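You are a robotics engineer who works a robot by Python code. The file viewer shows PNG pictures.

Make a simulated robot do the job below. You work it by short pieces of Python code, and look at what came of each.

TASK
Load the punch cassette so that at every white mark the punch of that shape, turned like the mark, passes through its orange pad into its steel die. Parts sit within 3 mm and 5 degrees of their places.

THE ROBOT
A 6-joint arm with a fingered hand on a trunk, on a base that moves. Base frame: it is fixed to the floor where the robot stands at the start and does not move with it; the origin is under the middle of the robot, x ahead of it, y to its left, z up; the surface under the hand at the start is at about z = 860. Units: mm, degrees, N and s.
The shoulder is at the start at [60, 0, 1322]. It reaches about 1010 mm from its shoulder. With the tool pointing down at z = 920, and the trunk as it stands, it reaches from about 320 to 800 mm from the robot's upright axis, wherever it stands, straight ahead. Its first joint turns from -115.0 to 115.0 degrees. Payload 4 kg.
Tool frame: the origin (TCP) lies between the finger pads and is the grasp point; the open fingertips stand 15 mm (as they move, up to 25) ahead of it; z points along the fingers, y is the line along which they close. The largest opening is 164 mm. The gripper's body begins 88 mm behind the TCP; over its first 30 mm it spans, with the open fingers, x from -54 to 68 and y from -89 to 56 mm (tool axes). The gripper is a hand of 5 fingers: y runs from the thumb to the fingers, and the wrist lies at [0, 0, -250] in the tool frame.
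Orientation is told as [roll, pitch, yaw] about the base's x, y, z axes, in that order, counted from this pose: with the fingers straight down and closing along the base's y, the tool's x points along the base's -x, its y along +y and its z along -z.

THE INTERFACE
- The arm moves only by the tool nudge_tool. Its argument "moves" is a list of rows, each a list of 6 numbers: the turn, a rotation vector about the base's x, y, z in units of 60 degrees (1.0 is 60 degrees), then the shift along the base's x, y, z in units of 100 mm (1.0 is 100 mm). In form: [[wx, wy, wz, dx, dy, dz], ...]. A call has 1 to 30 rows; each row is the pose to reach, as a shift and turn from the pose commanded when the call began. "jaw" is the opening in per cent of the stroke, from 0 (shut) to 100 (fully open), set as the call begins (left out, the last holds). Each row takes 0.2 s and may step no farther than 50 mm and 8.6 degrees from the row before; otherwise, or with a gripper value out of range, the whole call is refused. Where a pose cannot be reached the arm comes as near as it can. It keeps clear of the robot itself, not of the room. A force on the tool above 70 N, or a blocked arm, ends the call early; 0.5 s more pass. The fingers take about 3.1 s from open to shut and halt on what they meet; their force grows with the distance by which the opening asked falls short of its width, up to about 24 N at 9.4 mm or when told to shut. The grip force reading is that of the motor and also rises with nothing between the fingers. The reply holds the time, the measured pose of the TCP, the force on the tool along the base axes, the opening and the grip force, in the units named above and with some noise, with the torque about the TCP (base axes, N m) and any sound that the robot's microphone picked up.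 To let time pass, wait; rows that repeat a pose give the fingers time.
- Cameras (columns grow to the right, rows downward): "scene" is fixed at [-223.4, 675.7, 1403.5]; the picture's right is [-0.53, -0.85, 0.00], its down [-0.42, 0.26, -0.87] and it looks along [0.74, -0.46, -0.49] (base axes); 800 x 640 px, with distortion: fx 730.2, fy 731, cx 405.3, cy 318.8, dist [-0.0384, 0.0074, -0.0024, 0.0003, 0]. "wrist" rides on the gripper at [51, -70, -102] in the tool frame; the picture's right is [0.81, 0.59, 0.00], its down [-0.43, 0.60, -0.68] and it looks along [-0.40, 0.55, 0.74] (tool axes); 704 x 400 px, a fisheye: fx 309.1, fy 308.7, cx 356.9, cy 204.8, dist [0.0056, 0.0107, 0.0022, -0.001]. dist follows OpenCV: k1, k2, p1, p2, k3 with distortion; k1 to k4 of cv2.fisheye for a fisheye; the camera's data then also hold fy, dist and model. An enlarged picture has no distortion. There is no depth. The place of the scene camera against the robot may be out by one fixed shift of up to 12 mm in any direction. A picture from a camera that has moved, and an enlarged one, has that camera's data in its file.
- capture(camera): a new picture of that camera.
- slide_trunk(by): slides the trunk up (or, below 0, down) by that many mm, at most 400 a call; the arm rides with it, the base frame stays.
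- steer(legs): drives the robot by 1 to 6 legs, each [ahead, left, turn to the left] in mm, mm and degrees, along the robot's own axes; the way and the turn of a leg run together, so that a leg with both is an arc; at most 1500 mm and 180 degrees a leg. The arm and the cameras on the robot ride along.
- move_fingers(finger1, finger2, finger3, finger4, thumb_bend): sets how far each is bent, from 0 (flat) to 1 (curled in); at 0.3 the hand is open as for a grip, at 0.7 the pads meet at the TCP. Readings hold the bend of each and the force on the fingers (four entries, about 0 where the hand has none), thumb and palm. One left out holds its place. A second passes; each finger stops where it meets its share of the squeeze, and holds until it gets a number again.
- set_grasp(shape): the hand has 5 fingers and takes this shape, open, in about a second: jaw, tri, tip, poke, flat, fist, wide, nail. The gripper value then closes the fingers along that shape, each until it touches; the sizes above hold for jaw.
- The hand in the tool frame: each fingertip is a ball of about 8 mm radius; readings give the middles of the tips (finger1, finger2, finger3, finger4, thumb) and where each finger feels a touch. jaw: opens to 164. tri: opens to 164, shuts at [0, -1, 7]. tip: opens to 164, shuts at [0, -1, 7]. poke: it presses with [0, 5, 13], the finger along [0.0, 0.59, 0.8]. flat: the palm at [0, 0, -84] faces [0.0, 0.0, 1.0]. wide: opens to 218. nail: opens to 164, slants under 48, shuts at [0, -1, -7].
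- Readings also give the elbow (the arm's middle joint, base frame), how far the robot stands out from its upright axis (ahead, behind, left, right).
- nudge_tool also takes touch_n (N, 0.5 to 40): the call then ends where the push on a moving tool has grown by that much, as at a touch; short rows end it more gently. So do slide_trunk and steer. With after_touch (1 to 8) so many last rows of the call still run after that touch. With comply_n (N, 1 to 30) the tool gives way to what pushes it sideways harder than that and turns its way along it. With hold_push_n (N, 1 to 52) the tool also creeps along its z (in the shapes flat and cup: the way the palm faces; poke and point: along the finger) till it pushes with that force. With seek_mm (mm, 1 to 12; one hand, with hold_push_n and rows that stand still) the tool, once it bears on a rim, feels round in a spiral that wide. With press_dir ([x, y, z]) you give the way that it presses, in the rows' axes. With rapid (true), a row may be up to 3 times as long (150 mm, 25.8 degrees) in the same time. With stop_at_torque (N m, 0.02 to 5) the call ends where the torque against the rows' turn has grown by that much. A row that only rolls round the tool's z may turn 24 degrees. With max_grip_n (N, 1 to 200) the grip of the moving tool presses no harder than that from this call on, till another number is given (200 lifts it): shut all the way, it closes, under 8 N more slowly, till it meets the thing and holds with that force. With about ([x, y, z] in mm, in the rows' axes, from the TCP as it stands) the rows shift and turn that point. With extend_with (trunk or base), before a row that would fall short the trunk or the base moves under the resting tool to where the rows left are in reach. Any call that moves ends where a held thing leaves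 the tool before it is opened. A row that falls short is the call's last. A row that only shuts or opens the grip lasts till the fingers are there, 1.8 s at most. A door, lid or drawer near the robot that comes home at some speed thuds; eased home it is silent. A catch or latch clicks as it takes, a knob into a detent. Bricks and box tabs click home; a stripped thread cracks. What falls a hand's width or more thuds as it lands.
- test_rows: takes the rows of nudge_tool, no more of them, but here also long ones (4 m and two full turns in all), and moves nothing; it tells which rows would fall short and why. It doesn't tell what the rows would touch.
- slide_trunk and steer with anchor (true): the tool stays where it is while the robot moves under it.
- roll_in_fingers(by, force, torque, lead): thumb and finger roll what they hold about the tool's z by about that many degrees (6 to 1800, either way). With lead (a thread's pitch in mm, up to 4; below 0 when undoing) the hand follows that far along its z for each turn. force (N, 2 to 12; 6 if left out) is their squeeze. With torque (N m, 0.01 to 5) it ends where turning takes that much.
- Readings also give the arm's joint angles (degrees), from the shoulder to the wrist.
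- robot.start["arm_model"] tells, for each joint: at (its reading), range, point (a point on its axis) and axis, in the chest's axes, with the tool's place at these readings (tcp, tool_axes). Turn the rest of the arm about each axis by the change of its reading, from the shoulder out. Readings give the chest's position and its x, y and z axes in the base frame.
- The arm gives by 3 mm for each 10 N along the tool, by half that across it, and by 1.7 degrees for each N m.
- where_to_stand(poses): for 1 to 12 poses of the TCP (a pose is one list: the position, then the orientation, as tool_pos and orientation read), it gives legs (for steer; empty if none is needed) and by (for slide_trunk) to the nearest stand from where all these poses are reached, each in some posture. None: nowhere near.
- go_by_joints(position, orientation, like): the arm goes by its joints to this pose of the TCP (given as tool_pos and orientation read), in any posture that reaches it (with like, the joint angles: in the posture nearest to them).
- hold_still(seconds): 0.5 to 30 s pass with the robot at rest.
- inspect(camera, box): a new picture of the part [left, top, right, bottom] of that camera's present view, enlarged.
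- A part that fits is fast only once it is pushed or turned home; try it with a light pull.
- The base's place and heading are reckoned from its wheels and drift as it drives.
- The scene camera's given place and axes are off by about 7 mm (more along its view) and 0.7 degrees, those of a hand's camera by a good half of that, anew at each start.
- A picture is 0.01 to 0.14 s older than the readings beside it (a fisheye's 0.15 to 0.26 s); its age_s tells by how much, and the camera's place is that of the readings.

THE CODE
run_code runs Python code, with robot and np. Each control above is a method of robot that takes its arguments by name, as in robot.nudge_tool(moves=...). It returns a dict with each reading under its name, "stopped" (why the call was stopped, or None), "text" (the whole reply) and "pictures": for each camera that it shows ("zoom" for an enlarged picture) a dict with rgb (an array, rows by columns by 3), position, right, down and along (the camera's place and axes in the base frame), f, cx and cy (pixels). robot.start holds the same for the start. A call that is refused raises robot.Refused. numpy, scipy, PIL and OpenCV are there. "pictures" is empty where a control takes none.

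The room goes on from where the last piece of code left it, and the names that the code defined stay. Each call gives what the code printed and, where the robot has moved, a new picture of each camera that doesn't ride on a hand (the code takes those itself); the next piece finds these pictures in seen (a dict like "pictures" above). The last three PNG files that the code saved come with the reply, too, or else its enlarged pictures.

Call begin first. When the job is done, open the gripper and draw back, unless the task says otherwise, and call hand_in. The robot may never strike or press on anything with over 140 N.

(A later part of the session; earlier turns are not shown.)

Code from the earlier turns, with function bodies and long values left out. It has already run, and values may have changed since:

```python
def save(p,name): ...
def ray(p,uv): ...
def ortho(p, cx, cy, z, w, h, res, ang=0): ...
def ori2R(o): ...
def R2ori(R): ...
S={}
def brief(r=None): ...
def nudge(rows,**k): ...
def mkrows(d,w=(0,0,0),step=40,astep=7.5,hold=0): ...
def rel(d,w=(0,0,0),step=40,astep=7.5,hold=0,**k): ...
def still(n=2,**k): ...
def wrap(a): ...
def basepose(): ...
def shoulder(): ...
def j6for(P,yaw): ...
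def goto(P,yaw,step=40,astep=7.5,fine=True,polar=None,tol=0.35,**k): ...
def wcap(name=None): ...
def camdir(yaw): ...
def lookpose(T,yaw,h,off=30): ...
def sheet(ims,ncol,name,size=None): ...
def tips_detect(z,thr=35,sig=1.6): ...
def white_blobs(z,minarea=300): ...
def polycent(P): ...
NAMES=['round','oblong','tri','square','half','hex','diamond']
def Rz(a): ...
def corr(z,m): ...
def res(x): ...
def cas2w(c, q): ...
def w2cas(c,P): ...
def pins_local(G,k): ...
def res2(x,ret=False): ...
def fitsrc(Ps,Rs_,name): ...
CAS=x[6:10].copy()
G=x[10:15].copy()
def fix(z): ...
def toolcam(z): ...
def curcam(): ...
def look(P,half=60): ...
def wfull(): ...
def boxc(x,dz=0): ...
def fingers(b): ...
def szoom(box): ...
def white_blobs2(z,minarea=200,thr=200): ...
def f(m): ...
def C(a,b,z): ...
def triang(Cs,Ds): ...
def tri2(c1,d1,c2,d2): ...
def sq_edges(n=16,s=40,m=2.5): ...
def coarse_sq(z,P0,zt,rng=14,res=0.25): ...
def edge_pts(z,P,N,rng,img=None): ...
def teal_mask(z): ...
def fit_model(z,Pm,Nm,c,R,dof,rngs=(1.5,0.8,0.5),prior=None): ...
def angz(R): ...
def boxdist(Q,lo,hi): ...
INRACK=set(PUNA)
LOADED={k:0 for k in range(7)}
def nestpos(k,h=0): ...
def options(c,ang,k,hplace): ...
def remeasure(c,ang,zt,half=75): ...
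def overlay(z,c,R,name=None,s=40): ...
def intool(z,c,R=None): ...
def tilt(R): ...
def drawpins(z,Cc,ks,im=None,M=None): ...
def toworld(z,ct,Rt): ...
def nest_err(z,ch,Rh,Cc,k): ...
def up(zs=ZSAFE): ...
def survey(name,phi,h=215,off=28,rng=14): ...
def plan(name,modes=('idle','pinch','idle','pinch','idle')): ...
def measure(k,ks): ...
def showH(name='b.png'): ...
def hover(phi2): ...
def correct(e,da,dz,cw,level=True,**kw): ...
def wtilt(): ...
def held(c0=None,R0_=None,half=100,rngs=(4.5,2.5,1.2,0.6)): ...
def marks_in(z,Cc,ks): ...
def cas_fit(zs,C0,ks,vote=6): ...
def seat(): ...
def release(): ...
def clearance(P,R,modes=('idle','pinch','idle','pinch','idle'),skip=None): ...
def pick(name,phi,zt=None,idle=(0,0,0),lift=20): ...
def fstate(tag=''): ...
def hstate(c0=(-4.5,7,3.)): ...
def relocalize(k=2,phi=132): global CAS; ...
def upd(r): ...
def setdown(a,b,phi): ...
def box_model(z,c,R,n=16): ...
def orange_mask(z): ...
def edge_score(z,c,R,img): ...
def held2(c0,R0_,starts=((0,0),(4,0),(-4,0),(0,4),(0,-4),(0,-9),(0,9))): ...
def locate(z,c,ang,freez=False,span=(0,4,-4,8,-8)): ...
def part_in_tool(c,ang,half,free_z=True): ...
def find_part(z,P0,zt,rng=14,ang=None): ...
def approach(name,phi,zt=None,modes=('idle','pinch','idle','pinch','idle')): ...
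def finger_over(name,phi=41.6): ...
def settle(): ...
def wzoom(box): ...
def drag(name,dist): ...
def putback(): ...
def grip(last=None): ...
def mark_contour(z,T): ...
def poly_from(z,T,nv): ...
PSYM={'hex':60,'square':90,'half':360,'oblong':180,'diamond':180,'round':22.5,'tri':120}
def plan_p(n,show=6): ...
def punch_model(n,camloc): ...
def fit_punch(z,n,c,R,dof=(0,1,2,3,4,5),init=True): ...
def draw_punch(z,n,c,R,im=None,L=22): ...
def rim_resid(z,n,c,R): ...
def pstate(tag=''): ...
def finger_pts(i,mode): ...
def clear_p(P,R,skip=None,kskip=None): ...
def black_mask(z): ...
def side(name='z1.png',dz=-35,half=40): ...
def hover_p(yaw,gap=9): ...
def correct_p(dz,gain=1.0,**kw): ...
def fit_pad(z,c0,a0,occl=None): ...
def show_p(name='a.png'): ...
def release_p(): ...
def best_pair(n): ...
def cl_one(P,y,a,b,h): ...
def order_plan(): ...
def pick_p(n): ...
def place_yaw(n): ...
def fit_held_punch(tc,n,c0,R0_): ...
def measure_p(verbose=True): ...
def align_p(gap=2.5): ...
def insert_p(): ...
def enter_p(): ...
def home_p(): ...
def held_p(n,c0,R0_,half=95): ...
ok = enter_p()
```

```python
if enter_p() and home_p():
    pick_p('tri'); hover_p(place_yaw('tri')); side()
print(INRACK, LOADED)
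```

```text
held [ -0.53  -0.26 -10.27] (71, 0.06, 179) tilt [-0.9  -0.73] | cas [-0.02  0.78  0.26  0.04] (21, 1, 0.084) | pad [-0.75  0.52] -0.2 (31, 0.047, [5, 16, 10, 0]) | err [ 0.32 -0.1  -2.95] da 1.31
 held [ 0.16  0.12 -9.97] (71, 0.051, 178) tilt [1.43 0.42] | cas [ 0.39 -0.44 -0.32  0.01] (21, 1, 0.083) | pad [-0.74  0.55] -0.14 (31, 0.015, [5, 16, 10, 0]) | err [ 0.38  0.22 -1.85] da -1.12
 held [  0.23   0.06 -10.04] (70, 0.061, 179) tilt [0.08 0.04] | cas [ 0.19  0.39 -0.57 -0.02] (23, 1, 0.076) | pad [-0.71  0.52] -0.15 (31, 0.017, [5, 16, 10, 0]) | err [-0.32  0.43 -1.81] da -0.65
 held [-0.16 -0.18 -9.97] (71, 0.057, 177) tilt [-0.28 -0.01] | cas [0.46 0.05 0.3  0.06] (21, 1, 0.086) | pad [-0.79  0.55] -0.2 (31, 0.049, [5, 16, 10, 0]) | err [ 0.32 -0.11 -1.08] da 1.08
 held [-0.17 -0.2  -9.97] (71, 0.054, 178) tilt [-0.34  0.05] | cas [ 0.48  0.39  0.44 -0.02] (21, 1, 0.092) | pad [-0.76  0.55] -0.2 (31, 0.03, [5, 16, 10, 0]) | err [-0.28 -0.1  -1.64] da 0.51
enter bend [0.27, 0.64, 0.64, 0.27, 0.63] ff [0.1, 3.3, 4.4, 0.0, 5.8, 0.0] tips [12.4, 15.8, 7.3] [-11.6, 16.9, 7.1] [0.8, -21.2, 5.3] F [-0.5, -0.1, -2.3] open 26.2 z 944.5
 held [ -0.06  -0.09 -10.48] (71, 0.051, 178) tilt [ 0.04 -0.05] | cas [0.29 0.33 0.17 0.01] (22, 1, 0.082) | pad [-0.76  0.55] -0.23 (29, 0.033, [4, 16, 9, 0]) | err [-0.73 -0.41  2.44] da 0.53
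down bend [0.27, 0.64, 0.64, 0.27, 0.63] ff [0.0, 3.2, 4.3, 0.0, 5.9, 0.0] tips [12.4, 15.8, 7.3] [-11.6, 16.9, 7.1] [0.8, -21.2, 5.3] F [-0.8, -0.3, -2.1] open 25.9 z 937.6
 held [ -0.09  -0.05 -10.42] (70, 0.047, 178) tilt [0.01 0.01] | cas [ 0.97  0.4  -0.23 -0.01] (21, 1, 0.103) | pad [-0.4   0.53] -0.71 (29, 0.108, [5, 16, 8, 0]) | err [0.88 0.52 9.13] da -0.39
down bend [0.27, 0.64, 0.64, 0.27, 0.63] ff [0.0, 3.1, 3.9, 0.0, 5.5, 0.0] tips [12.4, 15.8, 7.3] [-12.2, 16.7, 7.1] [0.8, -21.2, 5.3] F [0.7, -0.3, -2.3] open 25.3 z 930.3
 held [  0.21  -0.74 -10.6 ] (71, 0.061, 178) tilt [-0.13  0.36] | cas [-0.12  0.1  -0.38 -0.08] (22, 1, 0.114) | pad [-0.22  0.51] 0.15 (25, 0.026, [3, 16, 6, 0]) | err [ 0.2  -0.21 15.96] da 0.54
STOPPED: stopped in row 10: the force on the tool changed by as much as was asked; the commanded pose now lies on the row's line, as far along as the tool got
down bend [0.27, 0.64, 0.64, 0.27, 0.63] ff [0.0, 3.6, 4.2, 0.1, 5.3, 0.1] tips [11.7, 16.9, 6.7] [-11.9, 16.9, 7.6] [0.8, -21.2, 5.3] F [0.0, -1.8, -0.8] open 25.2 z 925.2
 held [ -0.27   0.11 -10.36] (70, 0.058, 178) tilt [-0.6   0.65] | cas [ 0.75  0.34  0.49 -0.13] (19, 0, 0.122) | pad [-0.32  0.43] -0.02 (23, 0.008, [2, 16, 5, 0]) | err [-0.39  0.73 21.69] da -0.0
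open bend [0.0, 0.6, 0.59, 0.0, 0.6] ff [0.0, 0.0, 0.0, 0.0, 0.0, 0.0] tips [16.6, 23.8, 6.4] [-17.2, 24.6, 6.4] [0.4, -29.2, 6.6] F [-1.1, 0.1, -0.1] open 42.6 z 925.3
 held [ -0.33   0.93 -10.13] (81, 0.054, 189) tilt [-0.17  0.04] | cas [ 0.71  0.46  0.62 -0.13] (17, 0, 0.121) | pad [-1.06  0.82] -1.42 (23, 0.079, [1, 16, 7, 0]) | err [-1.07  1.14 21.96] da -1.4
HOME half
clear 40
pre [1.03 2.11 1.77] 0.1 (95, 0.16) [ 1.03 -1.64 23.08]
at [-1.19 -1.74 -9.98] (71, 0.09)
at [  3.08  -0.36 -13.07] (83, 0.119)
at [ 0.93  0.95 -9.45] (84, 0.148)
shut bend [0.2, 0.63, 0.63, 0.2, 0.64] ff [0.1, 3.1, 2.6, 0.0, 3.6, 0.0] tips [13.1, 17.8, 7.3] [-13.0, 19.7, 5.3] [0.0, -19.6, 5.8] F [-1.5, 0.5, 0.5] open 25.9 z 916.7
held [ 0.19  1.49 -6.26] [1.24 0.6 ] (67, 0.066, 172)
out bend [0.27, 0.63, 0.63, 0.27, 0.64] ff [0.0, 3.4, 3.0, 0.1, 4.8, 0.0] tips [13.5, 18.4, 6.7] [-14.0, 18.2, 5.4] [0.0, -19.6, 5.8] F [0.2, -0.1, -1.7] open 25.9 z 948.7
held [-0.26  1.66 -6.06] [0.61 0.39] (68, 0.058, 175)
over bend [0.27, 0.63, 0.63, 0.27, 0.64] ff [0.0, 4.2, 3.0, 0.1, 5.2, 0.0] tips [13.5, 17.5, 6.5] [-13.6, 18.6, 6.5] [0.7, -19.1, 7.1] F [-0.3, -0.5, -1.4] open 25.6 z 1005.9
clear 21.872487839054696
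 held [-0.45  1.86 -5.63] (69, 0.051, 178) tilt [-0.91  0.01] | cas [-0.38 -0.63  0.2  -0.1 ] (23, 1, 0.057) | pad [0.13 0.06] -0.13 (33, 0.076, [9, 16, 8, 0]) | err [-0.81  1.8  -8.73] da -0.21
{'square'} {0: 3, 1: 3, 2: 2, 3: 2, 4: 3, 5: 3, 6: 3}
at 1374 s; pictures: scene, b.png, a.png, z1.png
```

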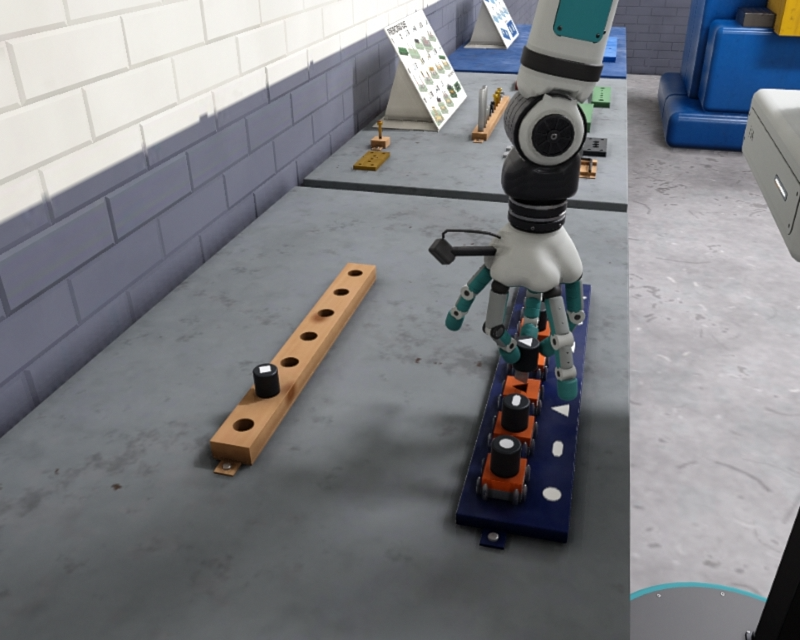

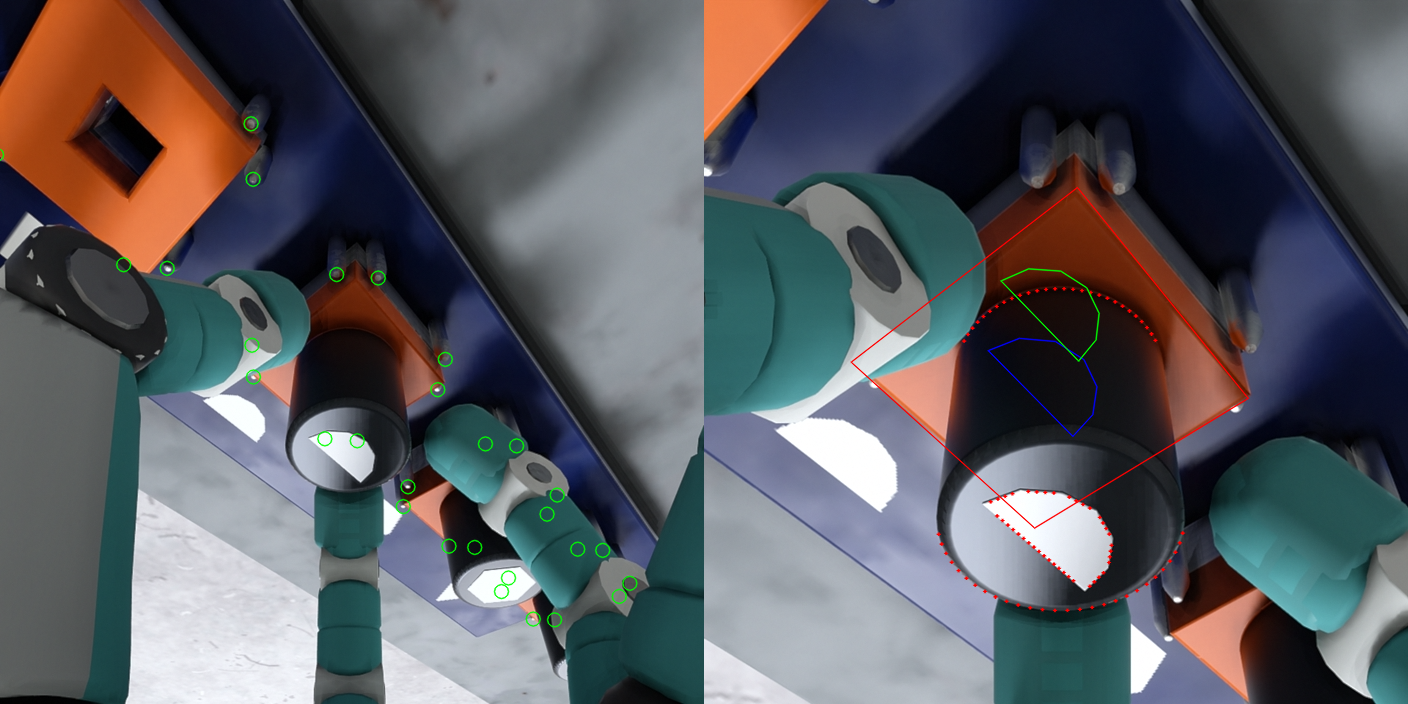

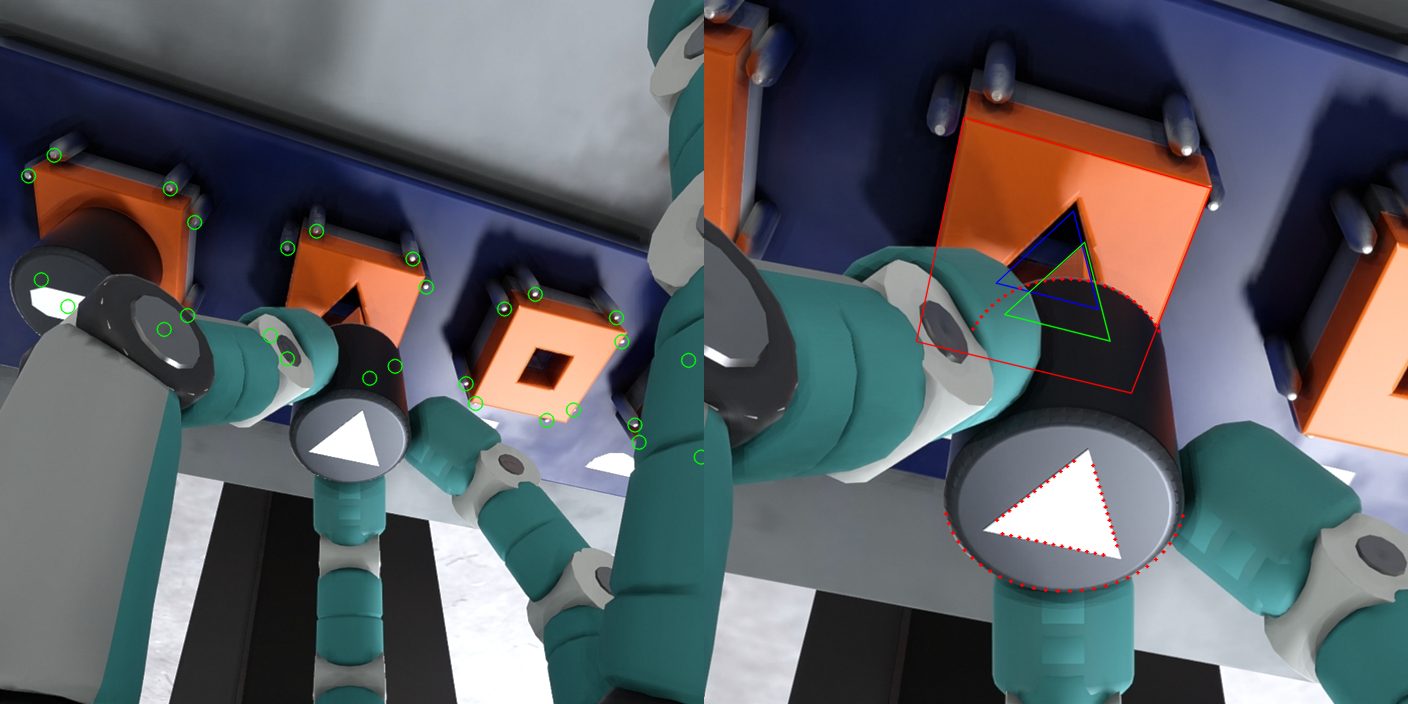

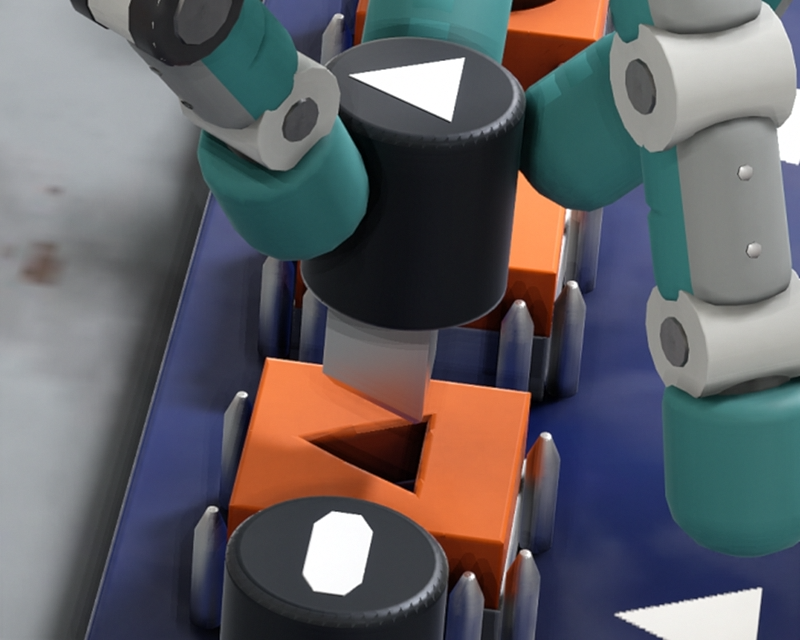

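```python
if enter_p() and home_p():
    pick_p('square'); hover_p(place_yaw('square')); side()
print(INRACK, LOADED)
```

```text
held [-0.5   1.92 -5.51] (69, 0.051, 178) tilt [0.33 0.01] | cas [ 0.79 -1.48  0.28 -0.  ] (25, 0, 0.067) | pad [-0.09  0.29] -0.28 (26, 0.01, [3, 16, 7, 0]) | err [ 0.28 -0.34 -3.01] da -0.34
 held [-0.55  1.99 -5.42] (69, 0.049, 178) tilt [0.3  0.03] | cas [ 0.36 -0.5  -0.72  0.  ] (22, 0, 0.068) | pad [0.16 0.05] -0.08 (32, 0.064, [9, 16, 7, 0]) | err [ 0.29  0.35 -1.82] da 0.3
 held [-0.52  1.94 -5.48] (69, 0.048, 178) tilt [0.33 0.08] | cas [ 0.21 -0.54 -0.61 -0.03] (21, 0, 0.047) | pad [0.18 0.  ] -0.04 (30, 0.017, [8, 16, 6, 0]) | err [-0.13  0.35 -1.37] da 0.36
enter bend [0.27, 0.63, 0.63, 0.27, 0.64] ff [0.0, 4.6, 2.5, 0.1, 5.3, 0.0] tips [12.4, 17.1, 7.4] [-13.3, 19.6, 5.3] [0.3, -19.8, 6.0] F [0.2, -0.2, -2.9] open 26.1 z 948.0
 held [-0.47  2.25 -5.66] (69, 0.054, 179) tilt [ 0.84 -1.12] | cas [ 0.34 -0.13 -0.11  0.02] (22, 0, 0.061) | pad [0.08 0.39] -0.17 (22, 0.003, [0, 16, 6, 0]) | err [ 0.27 -0.05  3.03] da 0.25
down bend [0.27, 0.64, 0.63, 0.27, 0.64] ff [0.0, 4.2, 2.7, 0.0, 4.7, 0.0] tips [12.1, 17.1, 6.9] [-13.2, 18.0, 5.4] [0.1, -19.2, 7.2] F [-0.8, 0.1, -2.0] open 25.2 z 942.6
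 held [-0.35  1.22 -5.98] (69, 0.05, 178) tilt [ 0.33 -0.23] | cas [ 0.98 -0.37 -0.65  0.01] (18, 0, 0.06) | pad [-0.13  1.35] -1.12 (21, 0.087, [1, 16, 4, 0]) | err [-0.19 -0.5   8.51] da -0.79
down bend [0.27, 0.63, 0.63, 0.27, 0.65] ff [0.0, 4.5, 2.8, 0.0, 5.0, 0.0] tips [12.9, 17.3, 6.4] [-12.1, 17.7, 5.8] [0.1, -19.2, 7.2] F [0.6, -0.6, -0.9] open 25.0 z 936.4
 held [-0.25  1.05 -6.19] (69, 0.054, 176) tilt [0.37 0.57] | cas [-0.44 -0.57 -0.49 -0.01] (17, 0, 0.062) | pad [0.28 1.13] 0.05 (21, 0.024, [3, 16, 2, 0]) | err [ 0.22  0.1  14.07] da 0.42
STOPPED: stopped in row 11: the force on the tool changed by as much as was asked; the commanded pose now lies on the row's line, as far along as the tool got
down bend [0.27, 0.63, 0.63, 0.27, 0.65] ff [0.0, 3.9, 3.2, 0.1, 5.5, 0.0] tips [12.9, 17.3, 6.4] [-12.1, 17.7, 5.8] [0.1, -19.2, 7.2] F [-0.6, -0.2, -0.4] open 24.9 z 930.1
 held [-0.42  1.35 -6.25] (69, 0.009, 178) tilt [0.54 0.45] | cas [ 0.47 -0.25 -0.29  0.04] (18, 0, 0.071) | pad [0.33 1.2 ] 0.09 (18, 0.008, [6, 11, 1, 0]) | err [ 0.17  0.55 20.76] da 0.27
open bend [0.0, 0.6, 0.59, 0.0, 0.6] ff [0.0, 0.1, 0.1, 0.1, 0.1, 0.1] tips [17.3, 23.7, 7.1] [-16.8, 23.6, 7.0] [-0.2, -28.3, 7.3] F [0.6, -0.4, -0.7] open 41.2 z 930.3
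 held [-0.38  1.96 -5.88] (81, 0.015, 188) tilt [0.26 0.31] | cas [ 0.64 -0.35 -0.34  0.03] (20, 1, 0.121) | pad [-0.01  0.96] -0.65 (24, 0.035, [7, 10, 7, 1]) | err [-0.16  0.4  20.94] da -0.46
HOME tri
clear 40
pre [ 1.01 -0.48 -0.93] -0.1 (96, 0.061) [-0.3   0.39 24.64]
at [ 0.48  0.01 -9.83] (83, 0.067)
shut bend [0.27, 0.64, 0.64, 0.19, 0.64] ff [0.0, 3.9, 3.5, 0.0, 6.5, 0.0] tips [12.0, 17.2, 6.7] [-12.2, 17.1, 7.2] [0.4, -21.1, 6.6] F [-0.5, -0.2, 0.9] open 23.4 z 912.0
held [  0.88  -0.52 -10.51] [0.98 0.05] (70, 0.092, 178)
out bend [0.27, 0.64, 0.64, 0.18, 0.64] ff [0.0, 3.7, 3.2, 0.1, 6.4, 0.0] tips [12.1, 16.4, 6.2] [-12.2, 17.1, 7.2] [0.4, -21.1, 6.6] F [0.2, -1.0, -1.8] open 23.4 z 943.1
held [  0.9   -0.54 -10.29] [ 0.9  -0.81] (71, 0.033, 177)
over bend [0.27, 0.64, 0.64, 0.18, 0.64] ff [0.0, 3.6, 3.7, 0.0, 5.9, 0.0] tips [11.8, 17.1, 7.5] [-12.2, 17.1, 7.2] [0.4, -21.1, 6.6] F [0.2, 0.3, -2.4] open 23.4 z 1004.5
clear 6.921195465887177
 held [  0.95  -0.33 -10.31] (70, 0.036, 178) tilt [0.15 1.12] | cas [-0.4  -0.05  0.71 -0.06] (16, 1, 0.106) | pad [0.62 0.72] 1.55 (33, 0.09, [1, 16, 16, 1]) | err [ 0.53 -0.37 -8.17] da 1.83
set() {0: 3, 1: 3, 2: 3, 3: 2, 4: 3, 5: 3, 6: 3}
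at 1421 s; pictures: scene, b.png, a.png, z1.png
```

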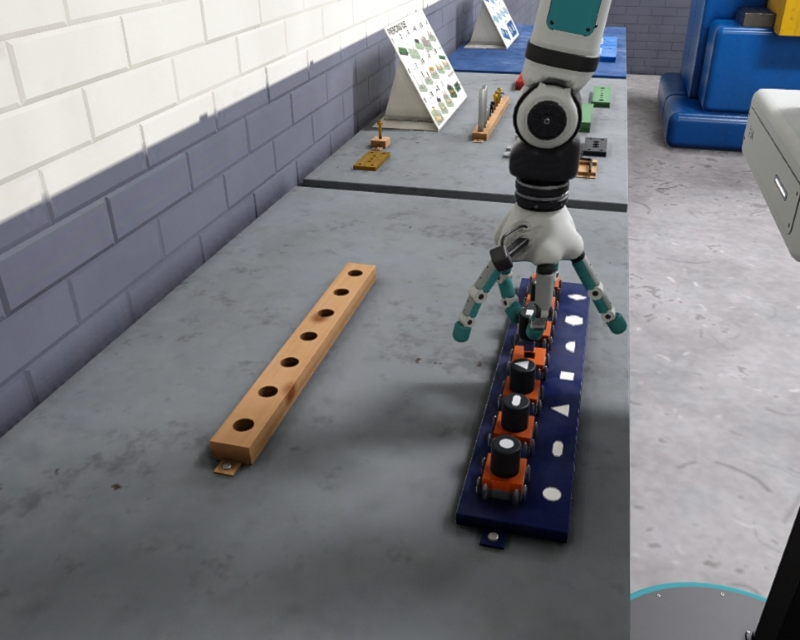

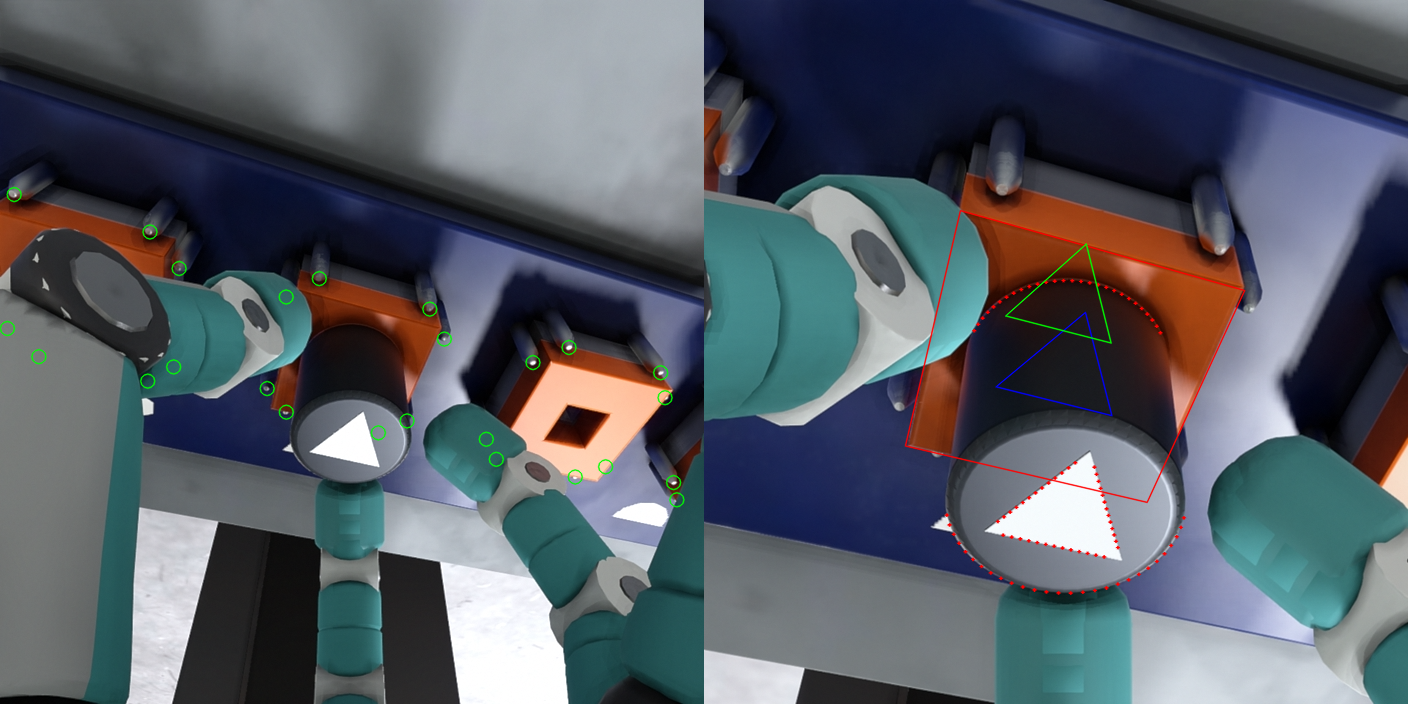

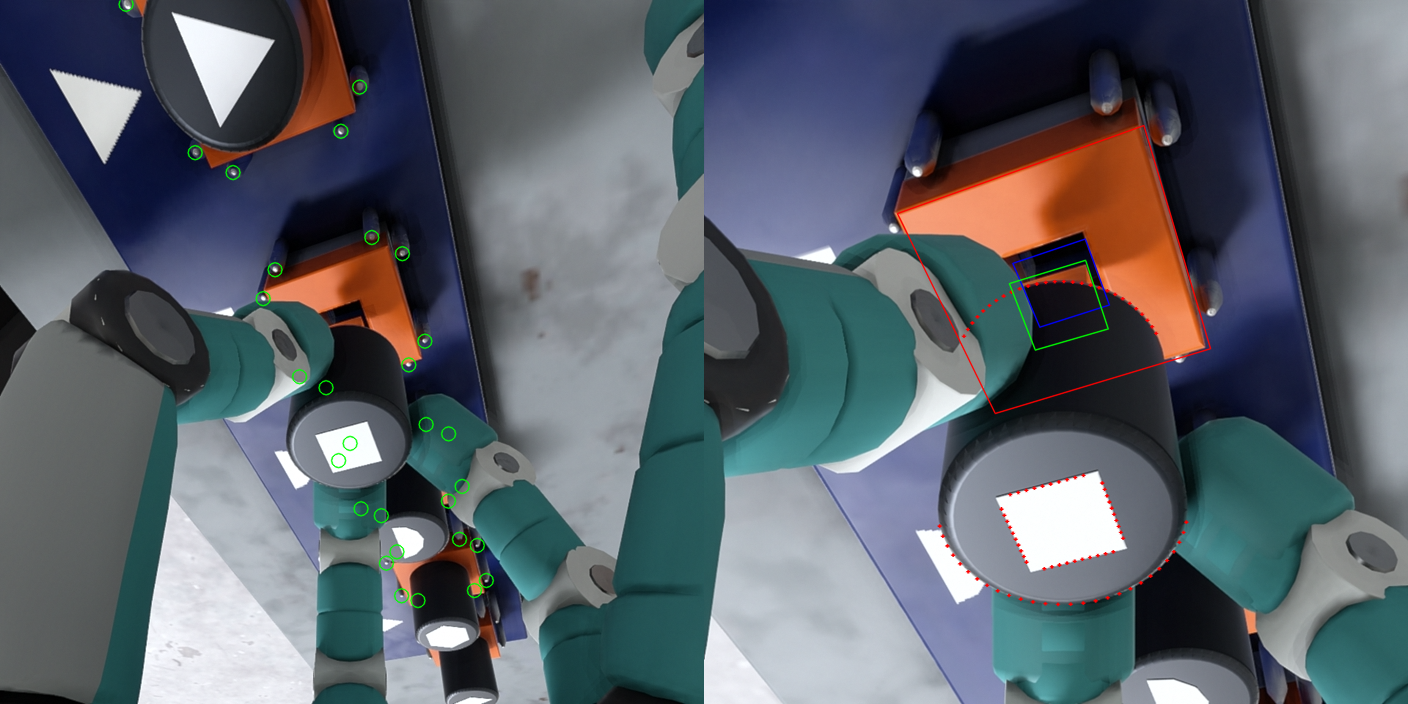

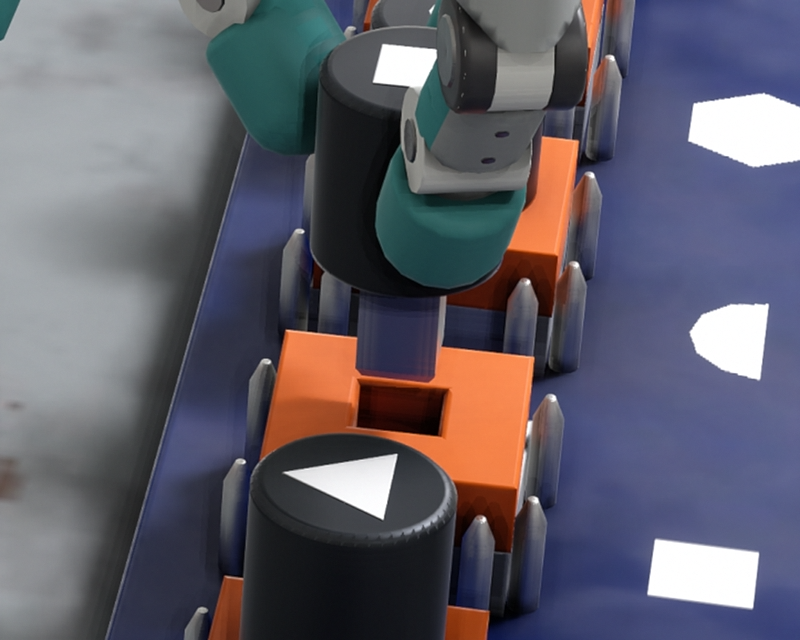

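```python
if enter_p() and home_p():
    szoom([430,260,630,560])
print(INRACK, LOADED)
```

```text
held [  0.95  -0.31 -10.26] (70, 0.033, 179) tilt [-0.3   0.77] | cas [ 0.11  0.06  0.04 -0.03] (17, 3, 0.088) | pad [0.43 0.51] 1.71 (33, 0.073, [1, 16, 16, 1]) | err [-0.19  0.85 -3.23] da 0.22
 held [  1.13  -0.6  -10.66] (71, 0.035, 178) tilt [0.19 0.31] | cas [ 0.09 -0.29 -0.17 -0.07] (19, 3, 0.11) | pad [0.4  0.46] 1.63 (32, 0.1, [1, 16, 15, 0]) | err [ 0.5  -0.58 -1.89] da 0.19
 held [  1.19  -0.72 -10.82] (71, 0.027, 178) tilt [0.79 0.12] | cas [-0.   -0.35  0.69  0.04] (18, 3, 0.098) | pad [0.3  0.51] 1.99 (33, 0.138, [1, 16, 16, 0]) | err [ 0.68 -0.03 -2.45] da 0.15
 held [  1.    -0.42 -10.39] (71, 0.031, 178) tilt [-0.15 -0.16] | cas [ 0.11 -0.05 -0.33 -0.04] (18, 3, 0.103) | pad [0.24 0.42] 1.97 (33, 0.131, [1, 16, 16, 0]) | err [-0.05  0.41 -1.39] da -0.1
enter bend [0.27, 0.63, 0.63, 0.18, 0.64] ff [0.0, 3.8, 3.1, 0.1, 6.1, 0.0] tips [11.8, 17.1, 7.5] [-12.2, 17.1, 7.2] [0.3, -19.7, 6.7] F [-0.2, 0.8, -2.1] open 23.4 z 944.7
 held [ 0.56  0.47 -9.9 ] (70, 0.047, 178) tilt [ 0.1  -1.35] | cas [ 0.   -0.4   0.83  0.03] (18, 3, 0.111) | pad [0.3  0.31] 1.44 (32, 0.073, [1, 16, 15, 0]) | err [-0.78  0.41  3.83] da -0.98
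down bend [0.27, 0.63, 0.64, 0.18, 0.64] ff [0.0, 3.7, 3.7, 0.0, 6.3, 0.1] tips [11.8, 17.1, 7.5] [-12.2, 17.1, 7.2] [0.3, -19.7, 6.7] F [0.0, 0.2, -2.5] open 23.6 z 938.6
 held [ 0.76  0.02 -9.81] (70, 0.047, 178) tilt [0.05 0.35] | cas [-1.14 -0.66  0.55 -0.1 ] (20, 3, 0.101) | pad [0.25 0.89] -0.28 (27, 0.057, [1, 16, 10, 0]) | err [-0.32  0.1   9.48] da -1.57
down bend [0.27, 0.64, 0.64, 0.18, 0.64] ff [0.0, 4.1, 4.0, 0.1, 5.9, 0.0] tips [11.8, 17.1, 7.5] [-12.0, 17.0, 7.1] [0.5, -20.8, 7.4] F [-0.1, 0.1, -1.9] open 24.4 z 933.0
 held [  0.99  -0.65 -10.92] (70, 0.04, 179) tilt [ 0.28 -0.08] | cas [-0.47  0.31  0.63  0.05] (14, 3, 0.118) | pad [0.19 0.76] -0.59 (25, 0.052, [1, 16, 9, 0]) | err [ 0.3   0.02 14.36] da -0.47
STOPPED: stopped in row 11: the force on the tool changed by as much as was asked; the commanded pose now lies on the row's line, as far along as the tool got
down bend [0.27, 0.64, 0.64, 0.18, 0.64] ff [0.1, 3.7, 3.7, 0.0, 6.6, 0.1] tips [11.9, 15.8, 7.4] [-12.1, 17.0, 6.2] [0.5, -20.8, 7.4] F [-0.6, 0.0, -0.5] open 25.3 z 926.1
 held [  0.76  -0.36 -10.51] (70, 0.055, 177) tilt [-0.58  0.26] | cas [0.73 0.49 0.63 0.06] (13, 1, 0.114) | pad [0.19 0.82] -0.49 (17, 0.053, [0, 14, 4, 0]) | err [-0.57  0.69 21.74] da -1.28
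open bend [0.0, 0.59, 0.6, 0.09, 0.6] ff [0.1, 0.0, 0.0, 0.1, 0.0, 0.0] tips [17.5, 22.8, 6.7] [-17.1, 23.1, 6.9] [-0.1, -28.8, 5.7] F [-0.7, -0.3, -0.3] open 40.5 z 926.1
 held [  0.65  -0.59 -10.59] (80, 0.051, 191) tilt [-0.43  0.3 ] | cas [0.84 0.39 0.46 0.11] (17, 1, 0.115) | pad [-0.16  1.34] -0.59 (22, 0.064, [1, 16, 5, 0]) | err [-0.61  1.02 21.51] da -1.16
HOME square
set() {0: 3, 1: 3, 2: 3, 3: 3, 4: 3, 5: 3, 6: 3}
at 1445 s; pictures: scene, b.png
```

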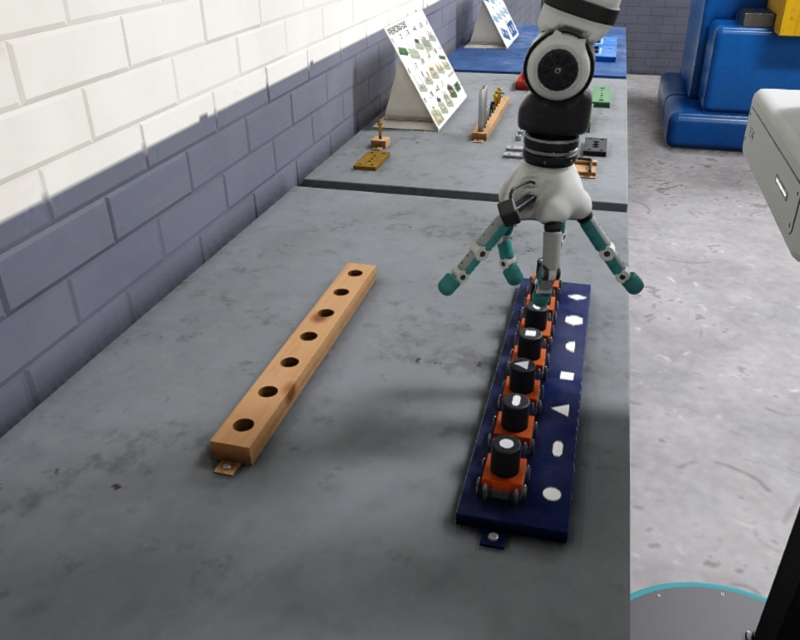

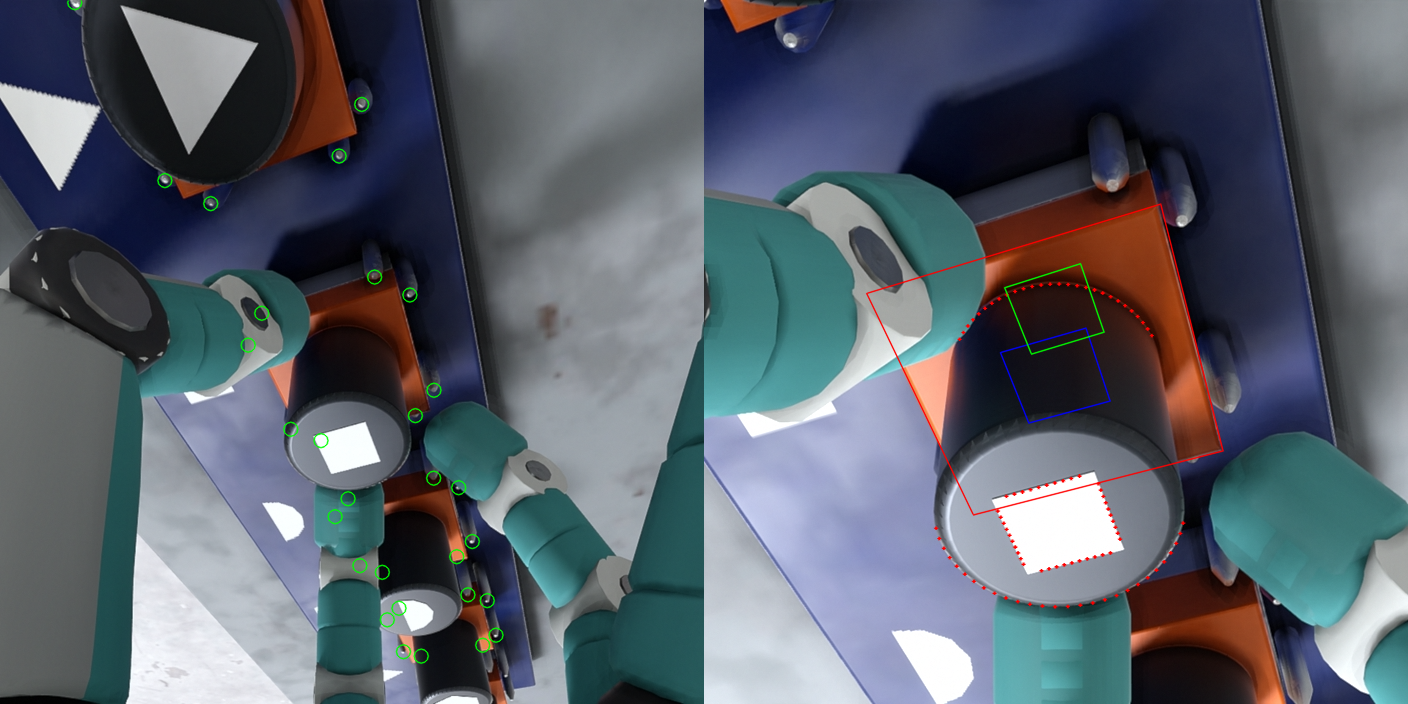

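```python
print(S['o'])
rel([0,0,20],step=20)
still(8,jaw=100)
yaw=-12.4
ims=[]; ors=[]; FIN={}
for k in [3,2,1,0,4,5,6]:
    n=NAMES[k]; T=nestpos(k,56)
    P=lookpose(T,yaw,175,off=30)
    assert P[2]>1000
    goto(P,yaw,fine=False); still(2)
    z=look(nestpos(k,25)*0.8+0.2*C((k-5)*G[0],0,880),75)
    zw=fix(wzoom([197,20,517,340]))
    FIN[k]=(z,zw)
for k in range(7): ims.append(FIN[k][0]['rgb'])
sheet(ims,4,'a.png',size=(480,480))
```

```text
[  -0.2    1.7 -119.7]
at 1468 s; pictures: scene, a.png
```

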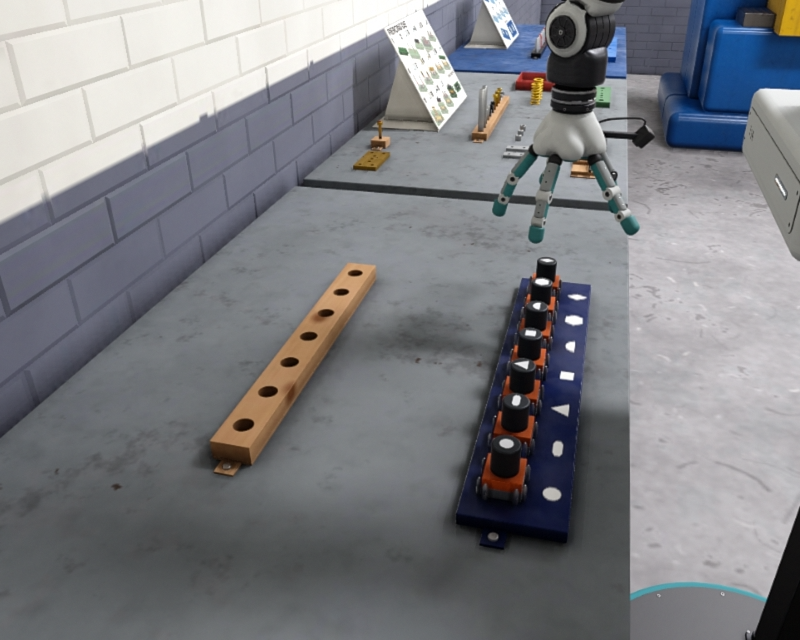

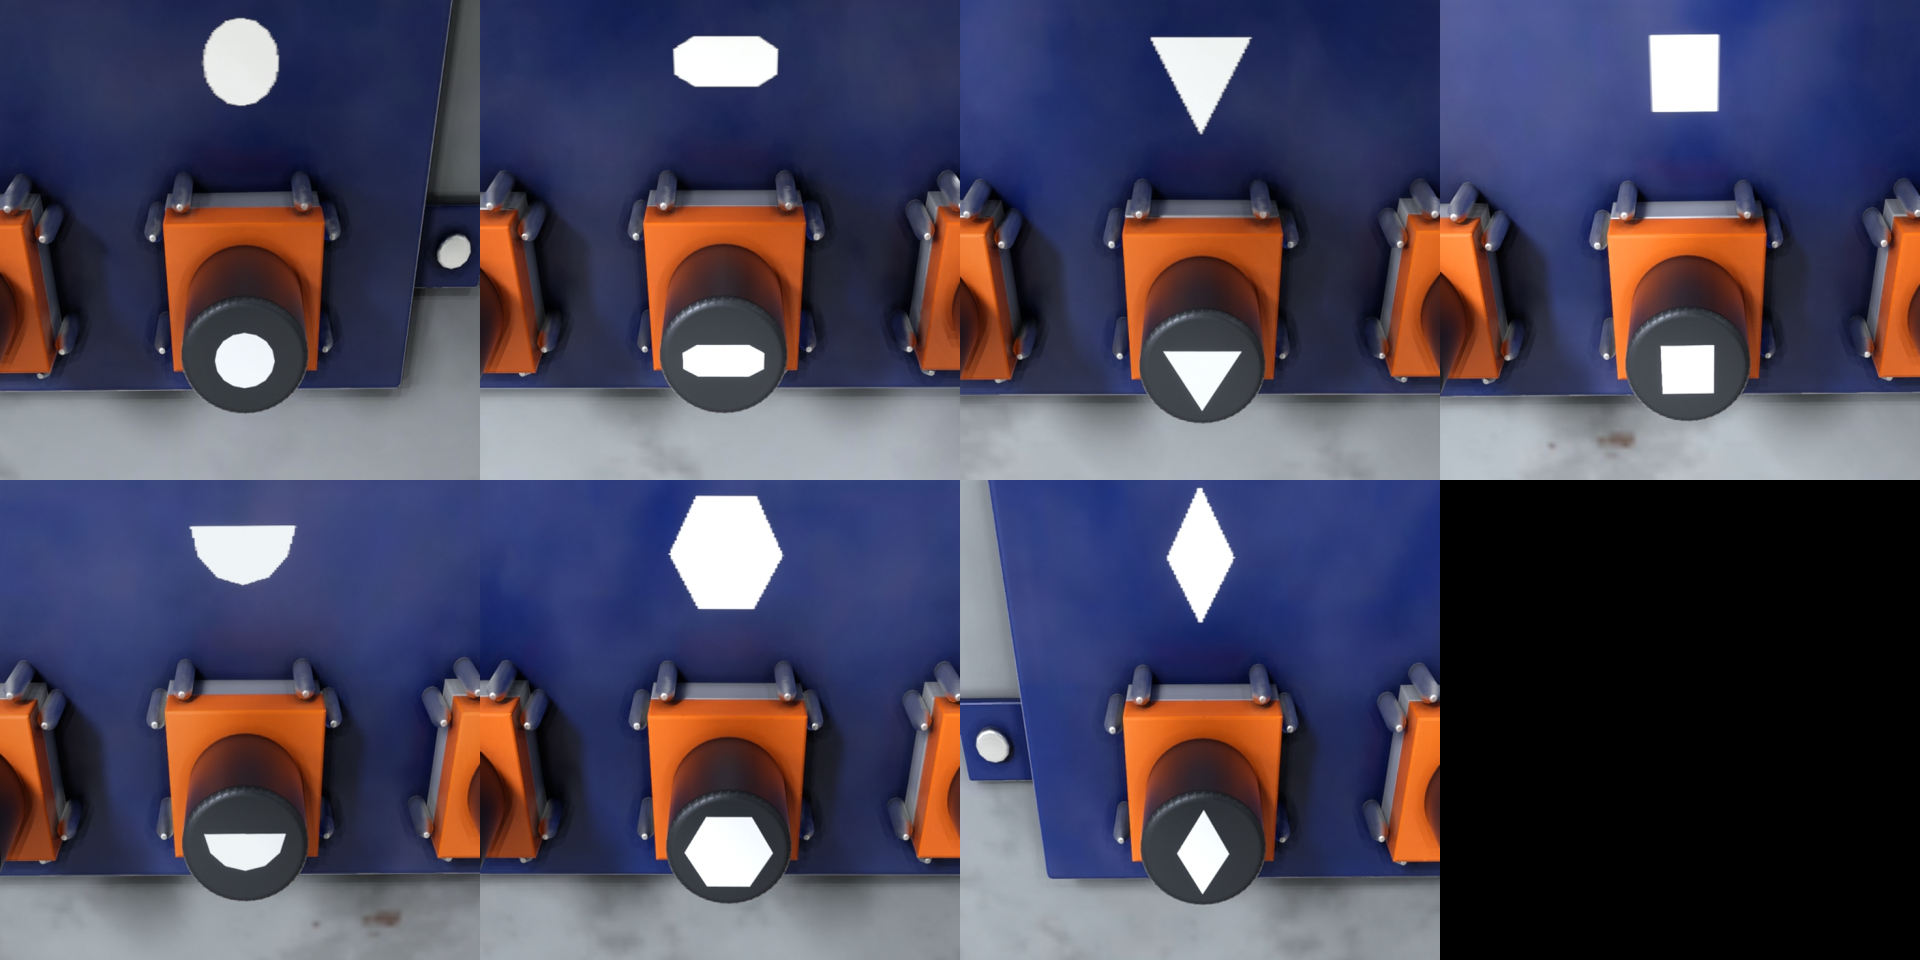

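```python
for k in range(7):
    n=NAMES[k]; z,zw=FIN[k]; ks=[j for j in range(7) if abs(j-k)<=2]
    try:
        Cc,info,M=cas_fit([zw,z],CAS,ks,vote=4)
        c0=cas2w(Cc,[(k-5)*G[0],G[1],24.1]); t0=cas2w(Cc,[(k-5)*G[0],G[1],56.1])
        c,R,q=fit_punch(z,n,t0,Rz(Cc[3]+90),dof=(0,1,2,5))
        cp,ap,qp=fit_pad(z,c0,Cc[3],(c,R))
        da=(angz(R)-Cc[3]-90+PSYM[n]/2)%PSYM[n]-PSYM[n]/2
        print(n,'punch',(w2cas(Cc,c[None])[0]-[(k-5)*G[0],G[1],56.1]).round(2),'da',round(da,1),q,'| pad',(cp-c0)[:2].round(2),round(ap-Cc[3],1),'| cas',(Cc-CAS).round(1),info)
    except Exception as e:
        print(n,'ERR',repr(e))
```

```text
round punch [-0.39  0.17 -1.32] da 0.0 (95, 0.058) | pad [-0.91 -0.23] 0.1 | cas [-1.1 -1.2  0.1  0. ] (24, 3, 0.127)
oblong punch [ 0.61 -0.03 -1.03] da -0.3 (94, 0.062) | pad [-0.42 -0.73] 0.2 | cas [-1.6 -0.3  0.3  0. ] (33, 4, 0.161)
tri punch [-0.22  0.94 -0.84] da -0.3 (95, 0.056) | pad [-0.34  0.32] 0.1 | cas [-0.5 -0.4  0.9  0.1] (38, 4, 0.15)
square punch [-0.41  0.74 -0.9 ] da 0.5 (96, 0.066) | pad [-0.27  0.26] 0.1 | cas [ 0.   0.2 -0.1  0.1] (37, 4, 0.13)
half punch [-0.41  0.42 -0.86] da 0.1 (96, 0.063) | pad [-0.87 -0.11] 0.1 | cas [-0.5  0.1 -1.2 -0. ] (36, 4, 0.157)
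hex punch [-0.78  0.74 -0.64] da -0.1 (98, 0.058) | pad [-0.3   0.34] -0.0 | cas [ 0.3  0.8 -0.5 -0. ] (34, 4, 0.111)
diamond punch [-0.39  0.42 -0.93] da -1.0 (96, 0.061) | pad [-0.74 -0.01] -0.1 | cas [ 0.8  0.3 -0.5  0. ] (24, 3, 0.111)
at 1468 s; pictures: none, as the robot has not moved
```

```python
rel([0,0,60],step=20)
P=C(-130,230,1130)
print(P, shoulder(), np.linalg.norm(P[:2]-shoulder()))
goto(P,-12.4,fine=False)
r=robot.hold_still(seconds=3)
print(r['text'][:900])
z=szoom([430,240,650,560]); save(z,'z1.png')
```

```text
[ 496.08  231.57 1130.  ] [ 121.08 -109.79] 507.09852333290047
time: 1474.8
tool_pos: [497.1, 231.6, 1129.1]
orientation: [0.1, 0.1, -12.4]
ft_force: [0.3, 0.0, -0.8]
mean force: [0.07, -0.01, -0.05]
moment: [0.03, 0.01, 0.02]
opening: 163.8
grasp_force: 0.0
shape: tip
bend: [0.0, 0.3, 0.3, 0.09, 0.3]
finger forces: [0.0, 0.1, 0.0, 0.0, 0.0, 0.1]
fingertips: [[111.0, -36.5, -10.0], [53.2, 72.5, 6.8], [-53.5, 73.1, 6.9], [-108.0, -34.3, -6.3], [-0.5, -89.0, 7.6]]
joint angles: [-0.3, 24.6, 0.0, 108.2, 0.3, 47.0, -35.7]
elbow: [255.8, 11.8, 1626.6]
trunk travel left (down, up): [-850.0, 140.0]
robot x, y, heading: [82.0, -148.3, 41.5]
stands out: [667.0, 333.0, 314.0, 308.0]
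chest position: [77.2, -147.9, 1321.9]
chest axes: [[0.7467, 0.6652, -0.0015], [-0.6652, 0.7467, -0.0009], [0.0005, 0.0016, 1.0]]
at 1475 s; pictures: scene, z1.png
```

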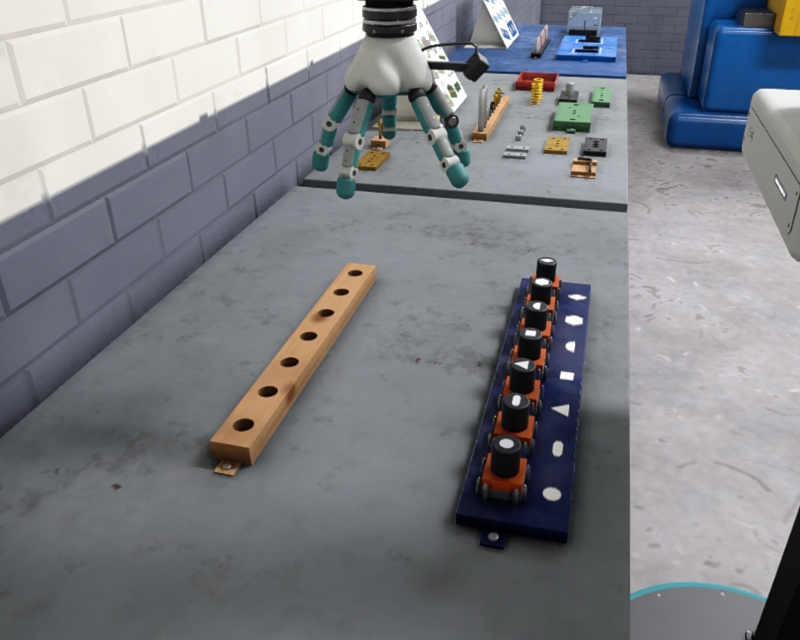

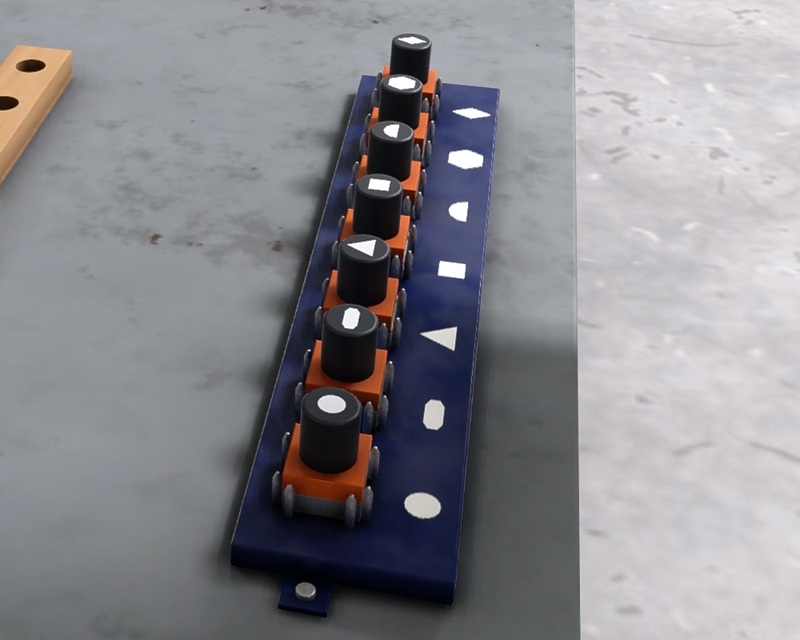

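Request:
hand_in()

```text
Handed in.
```

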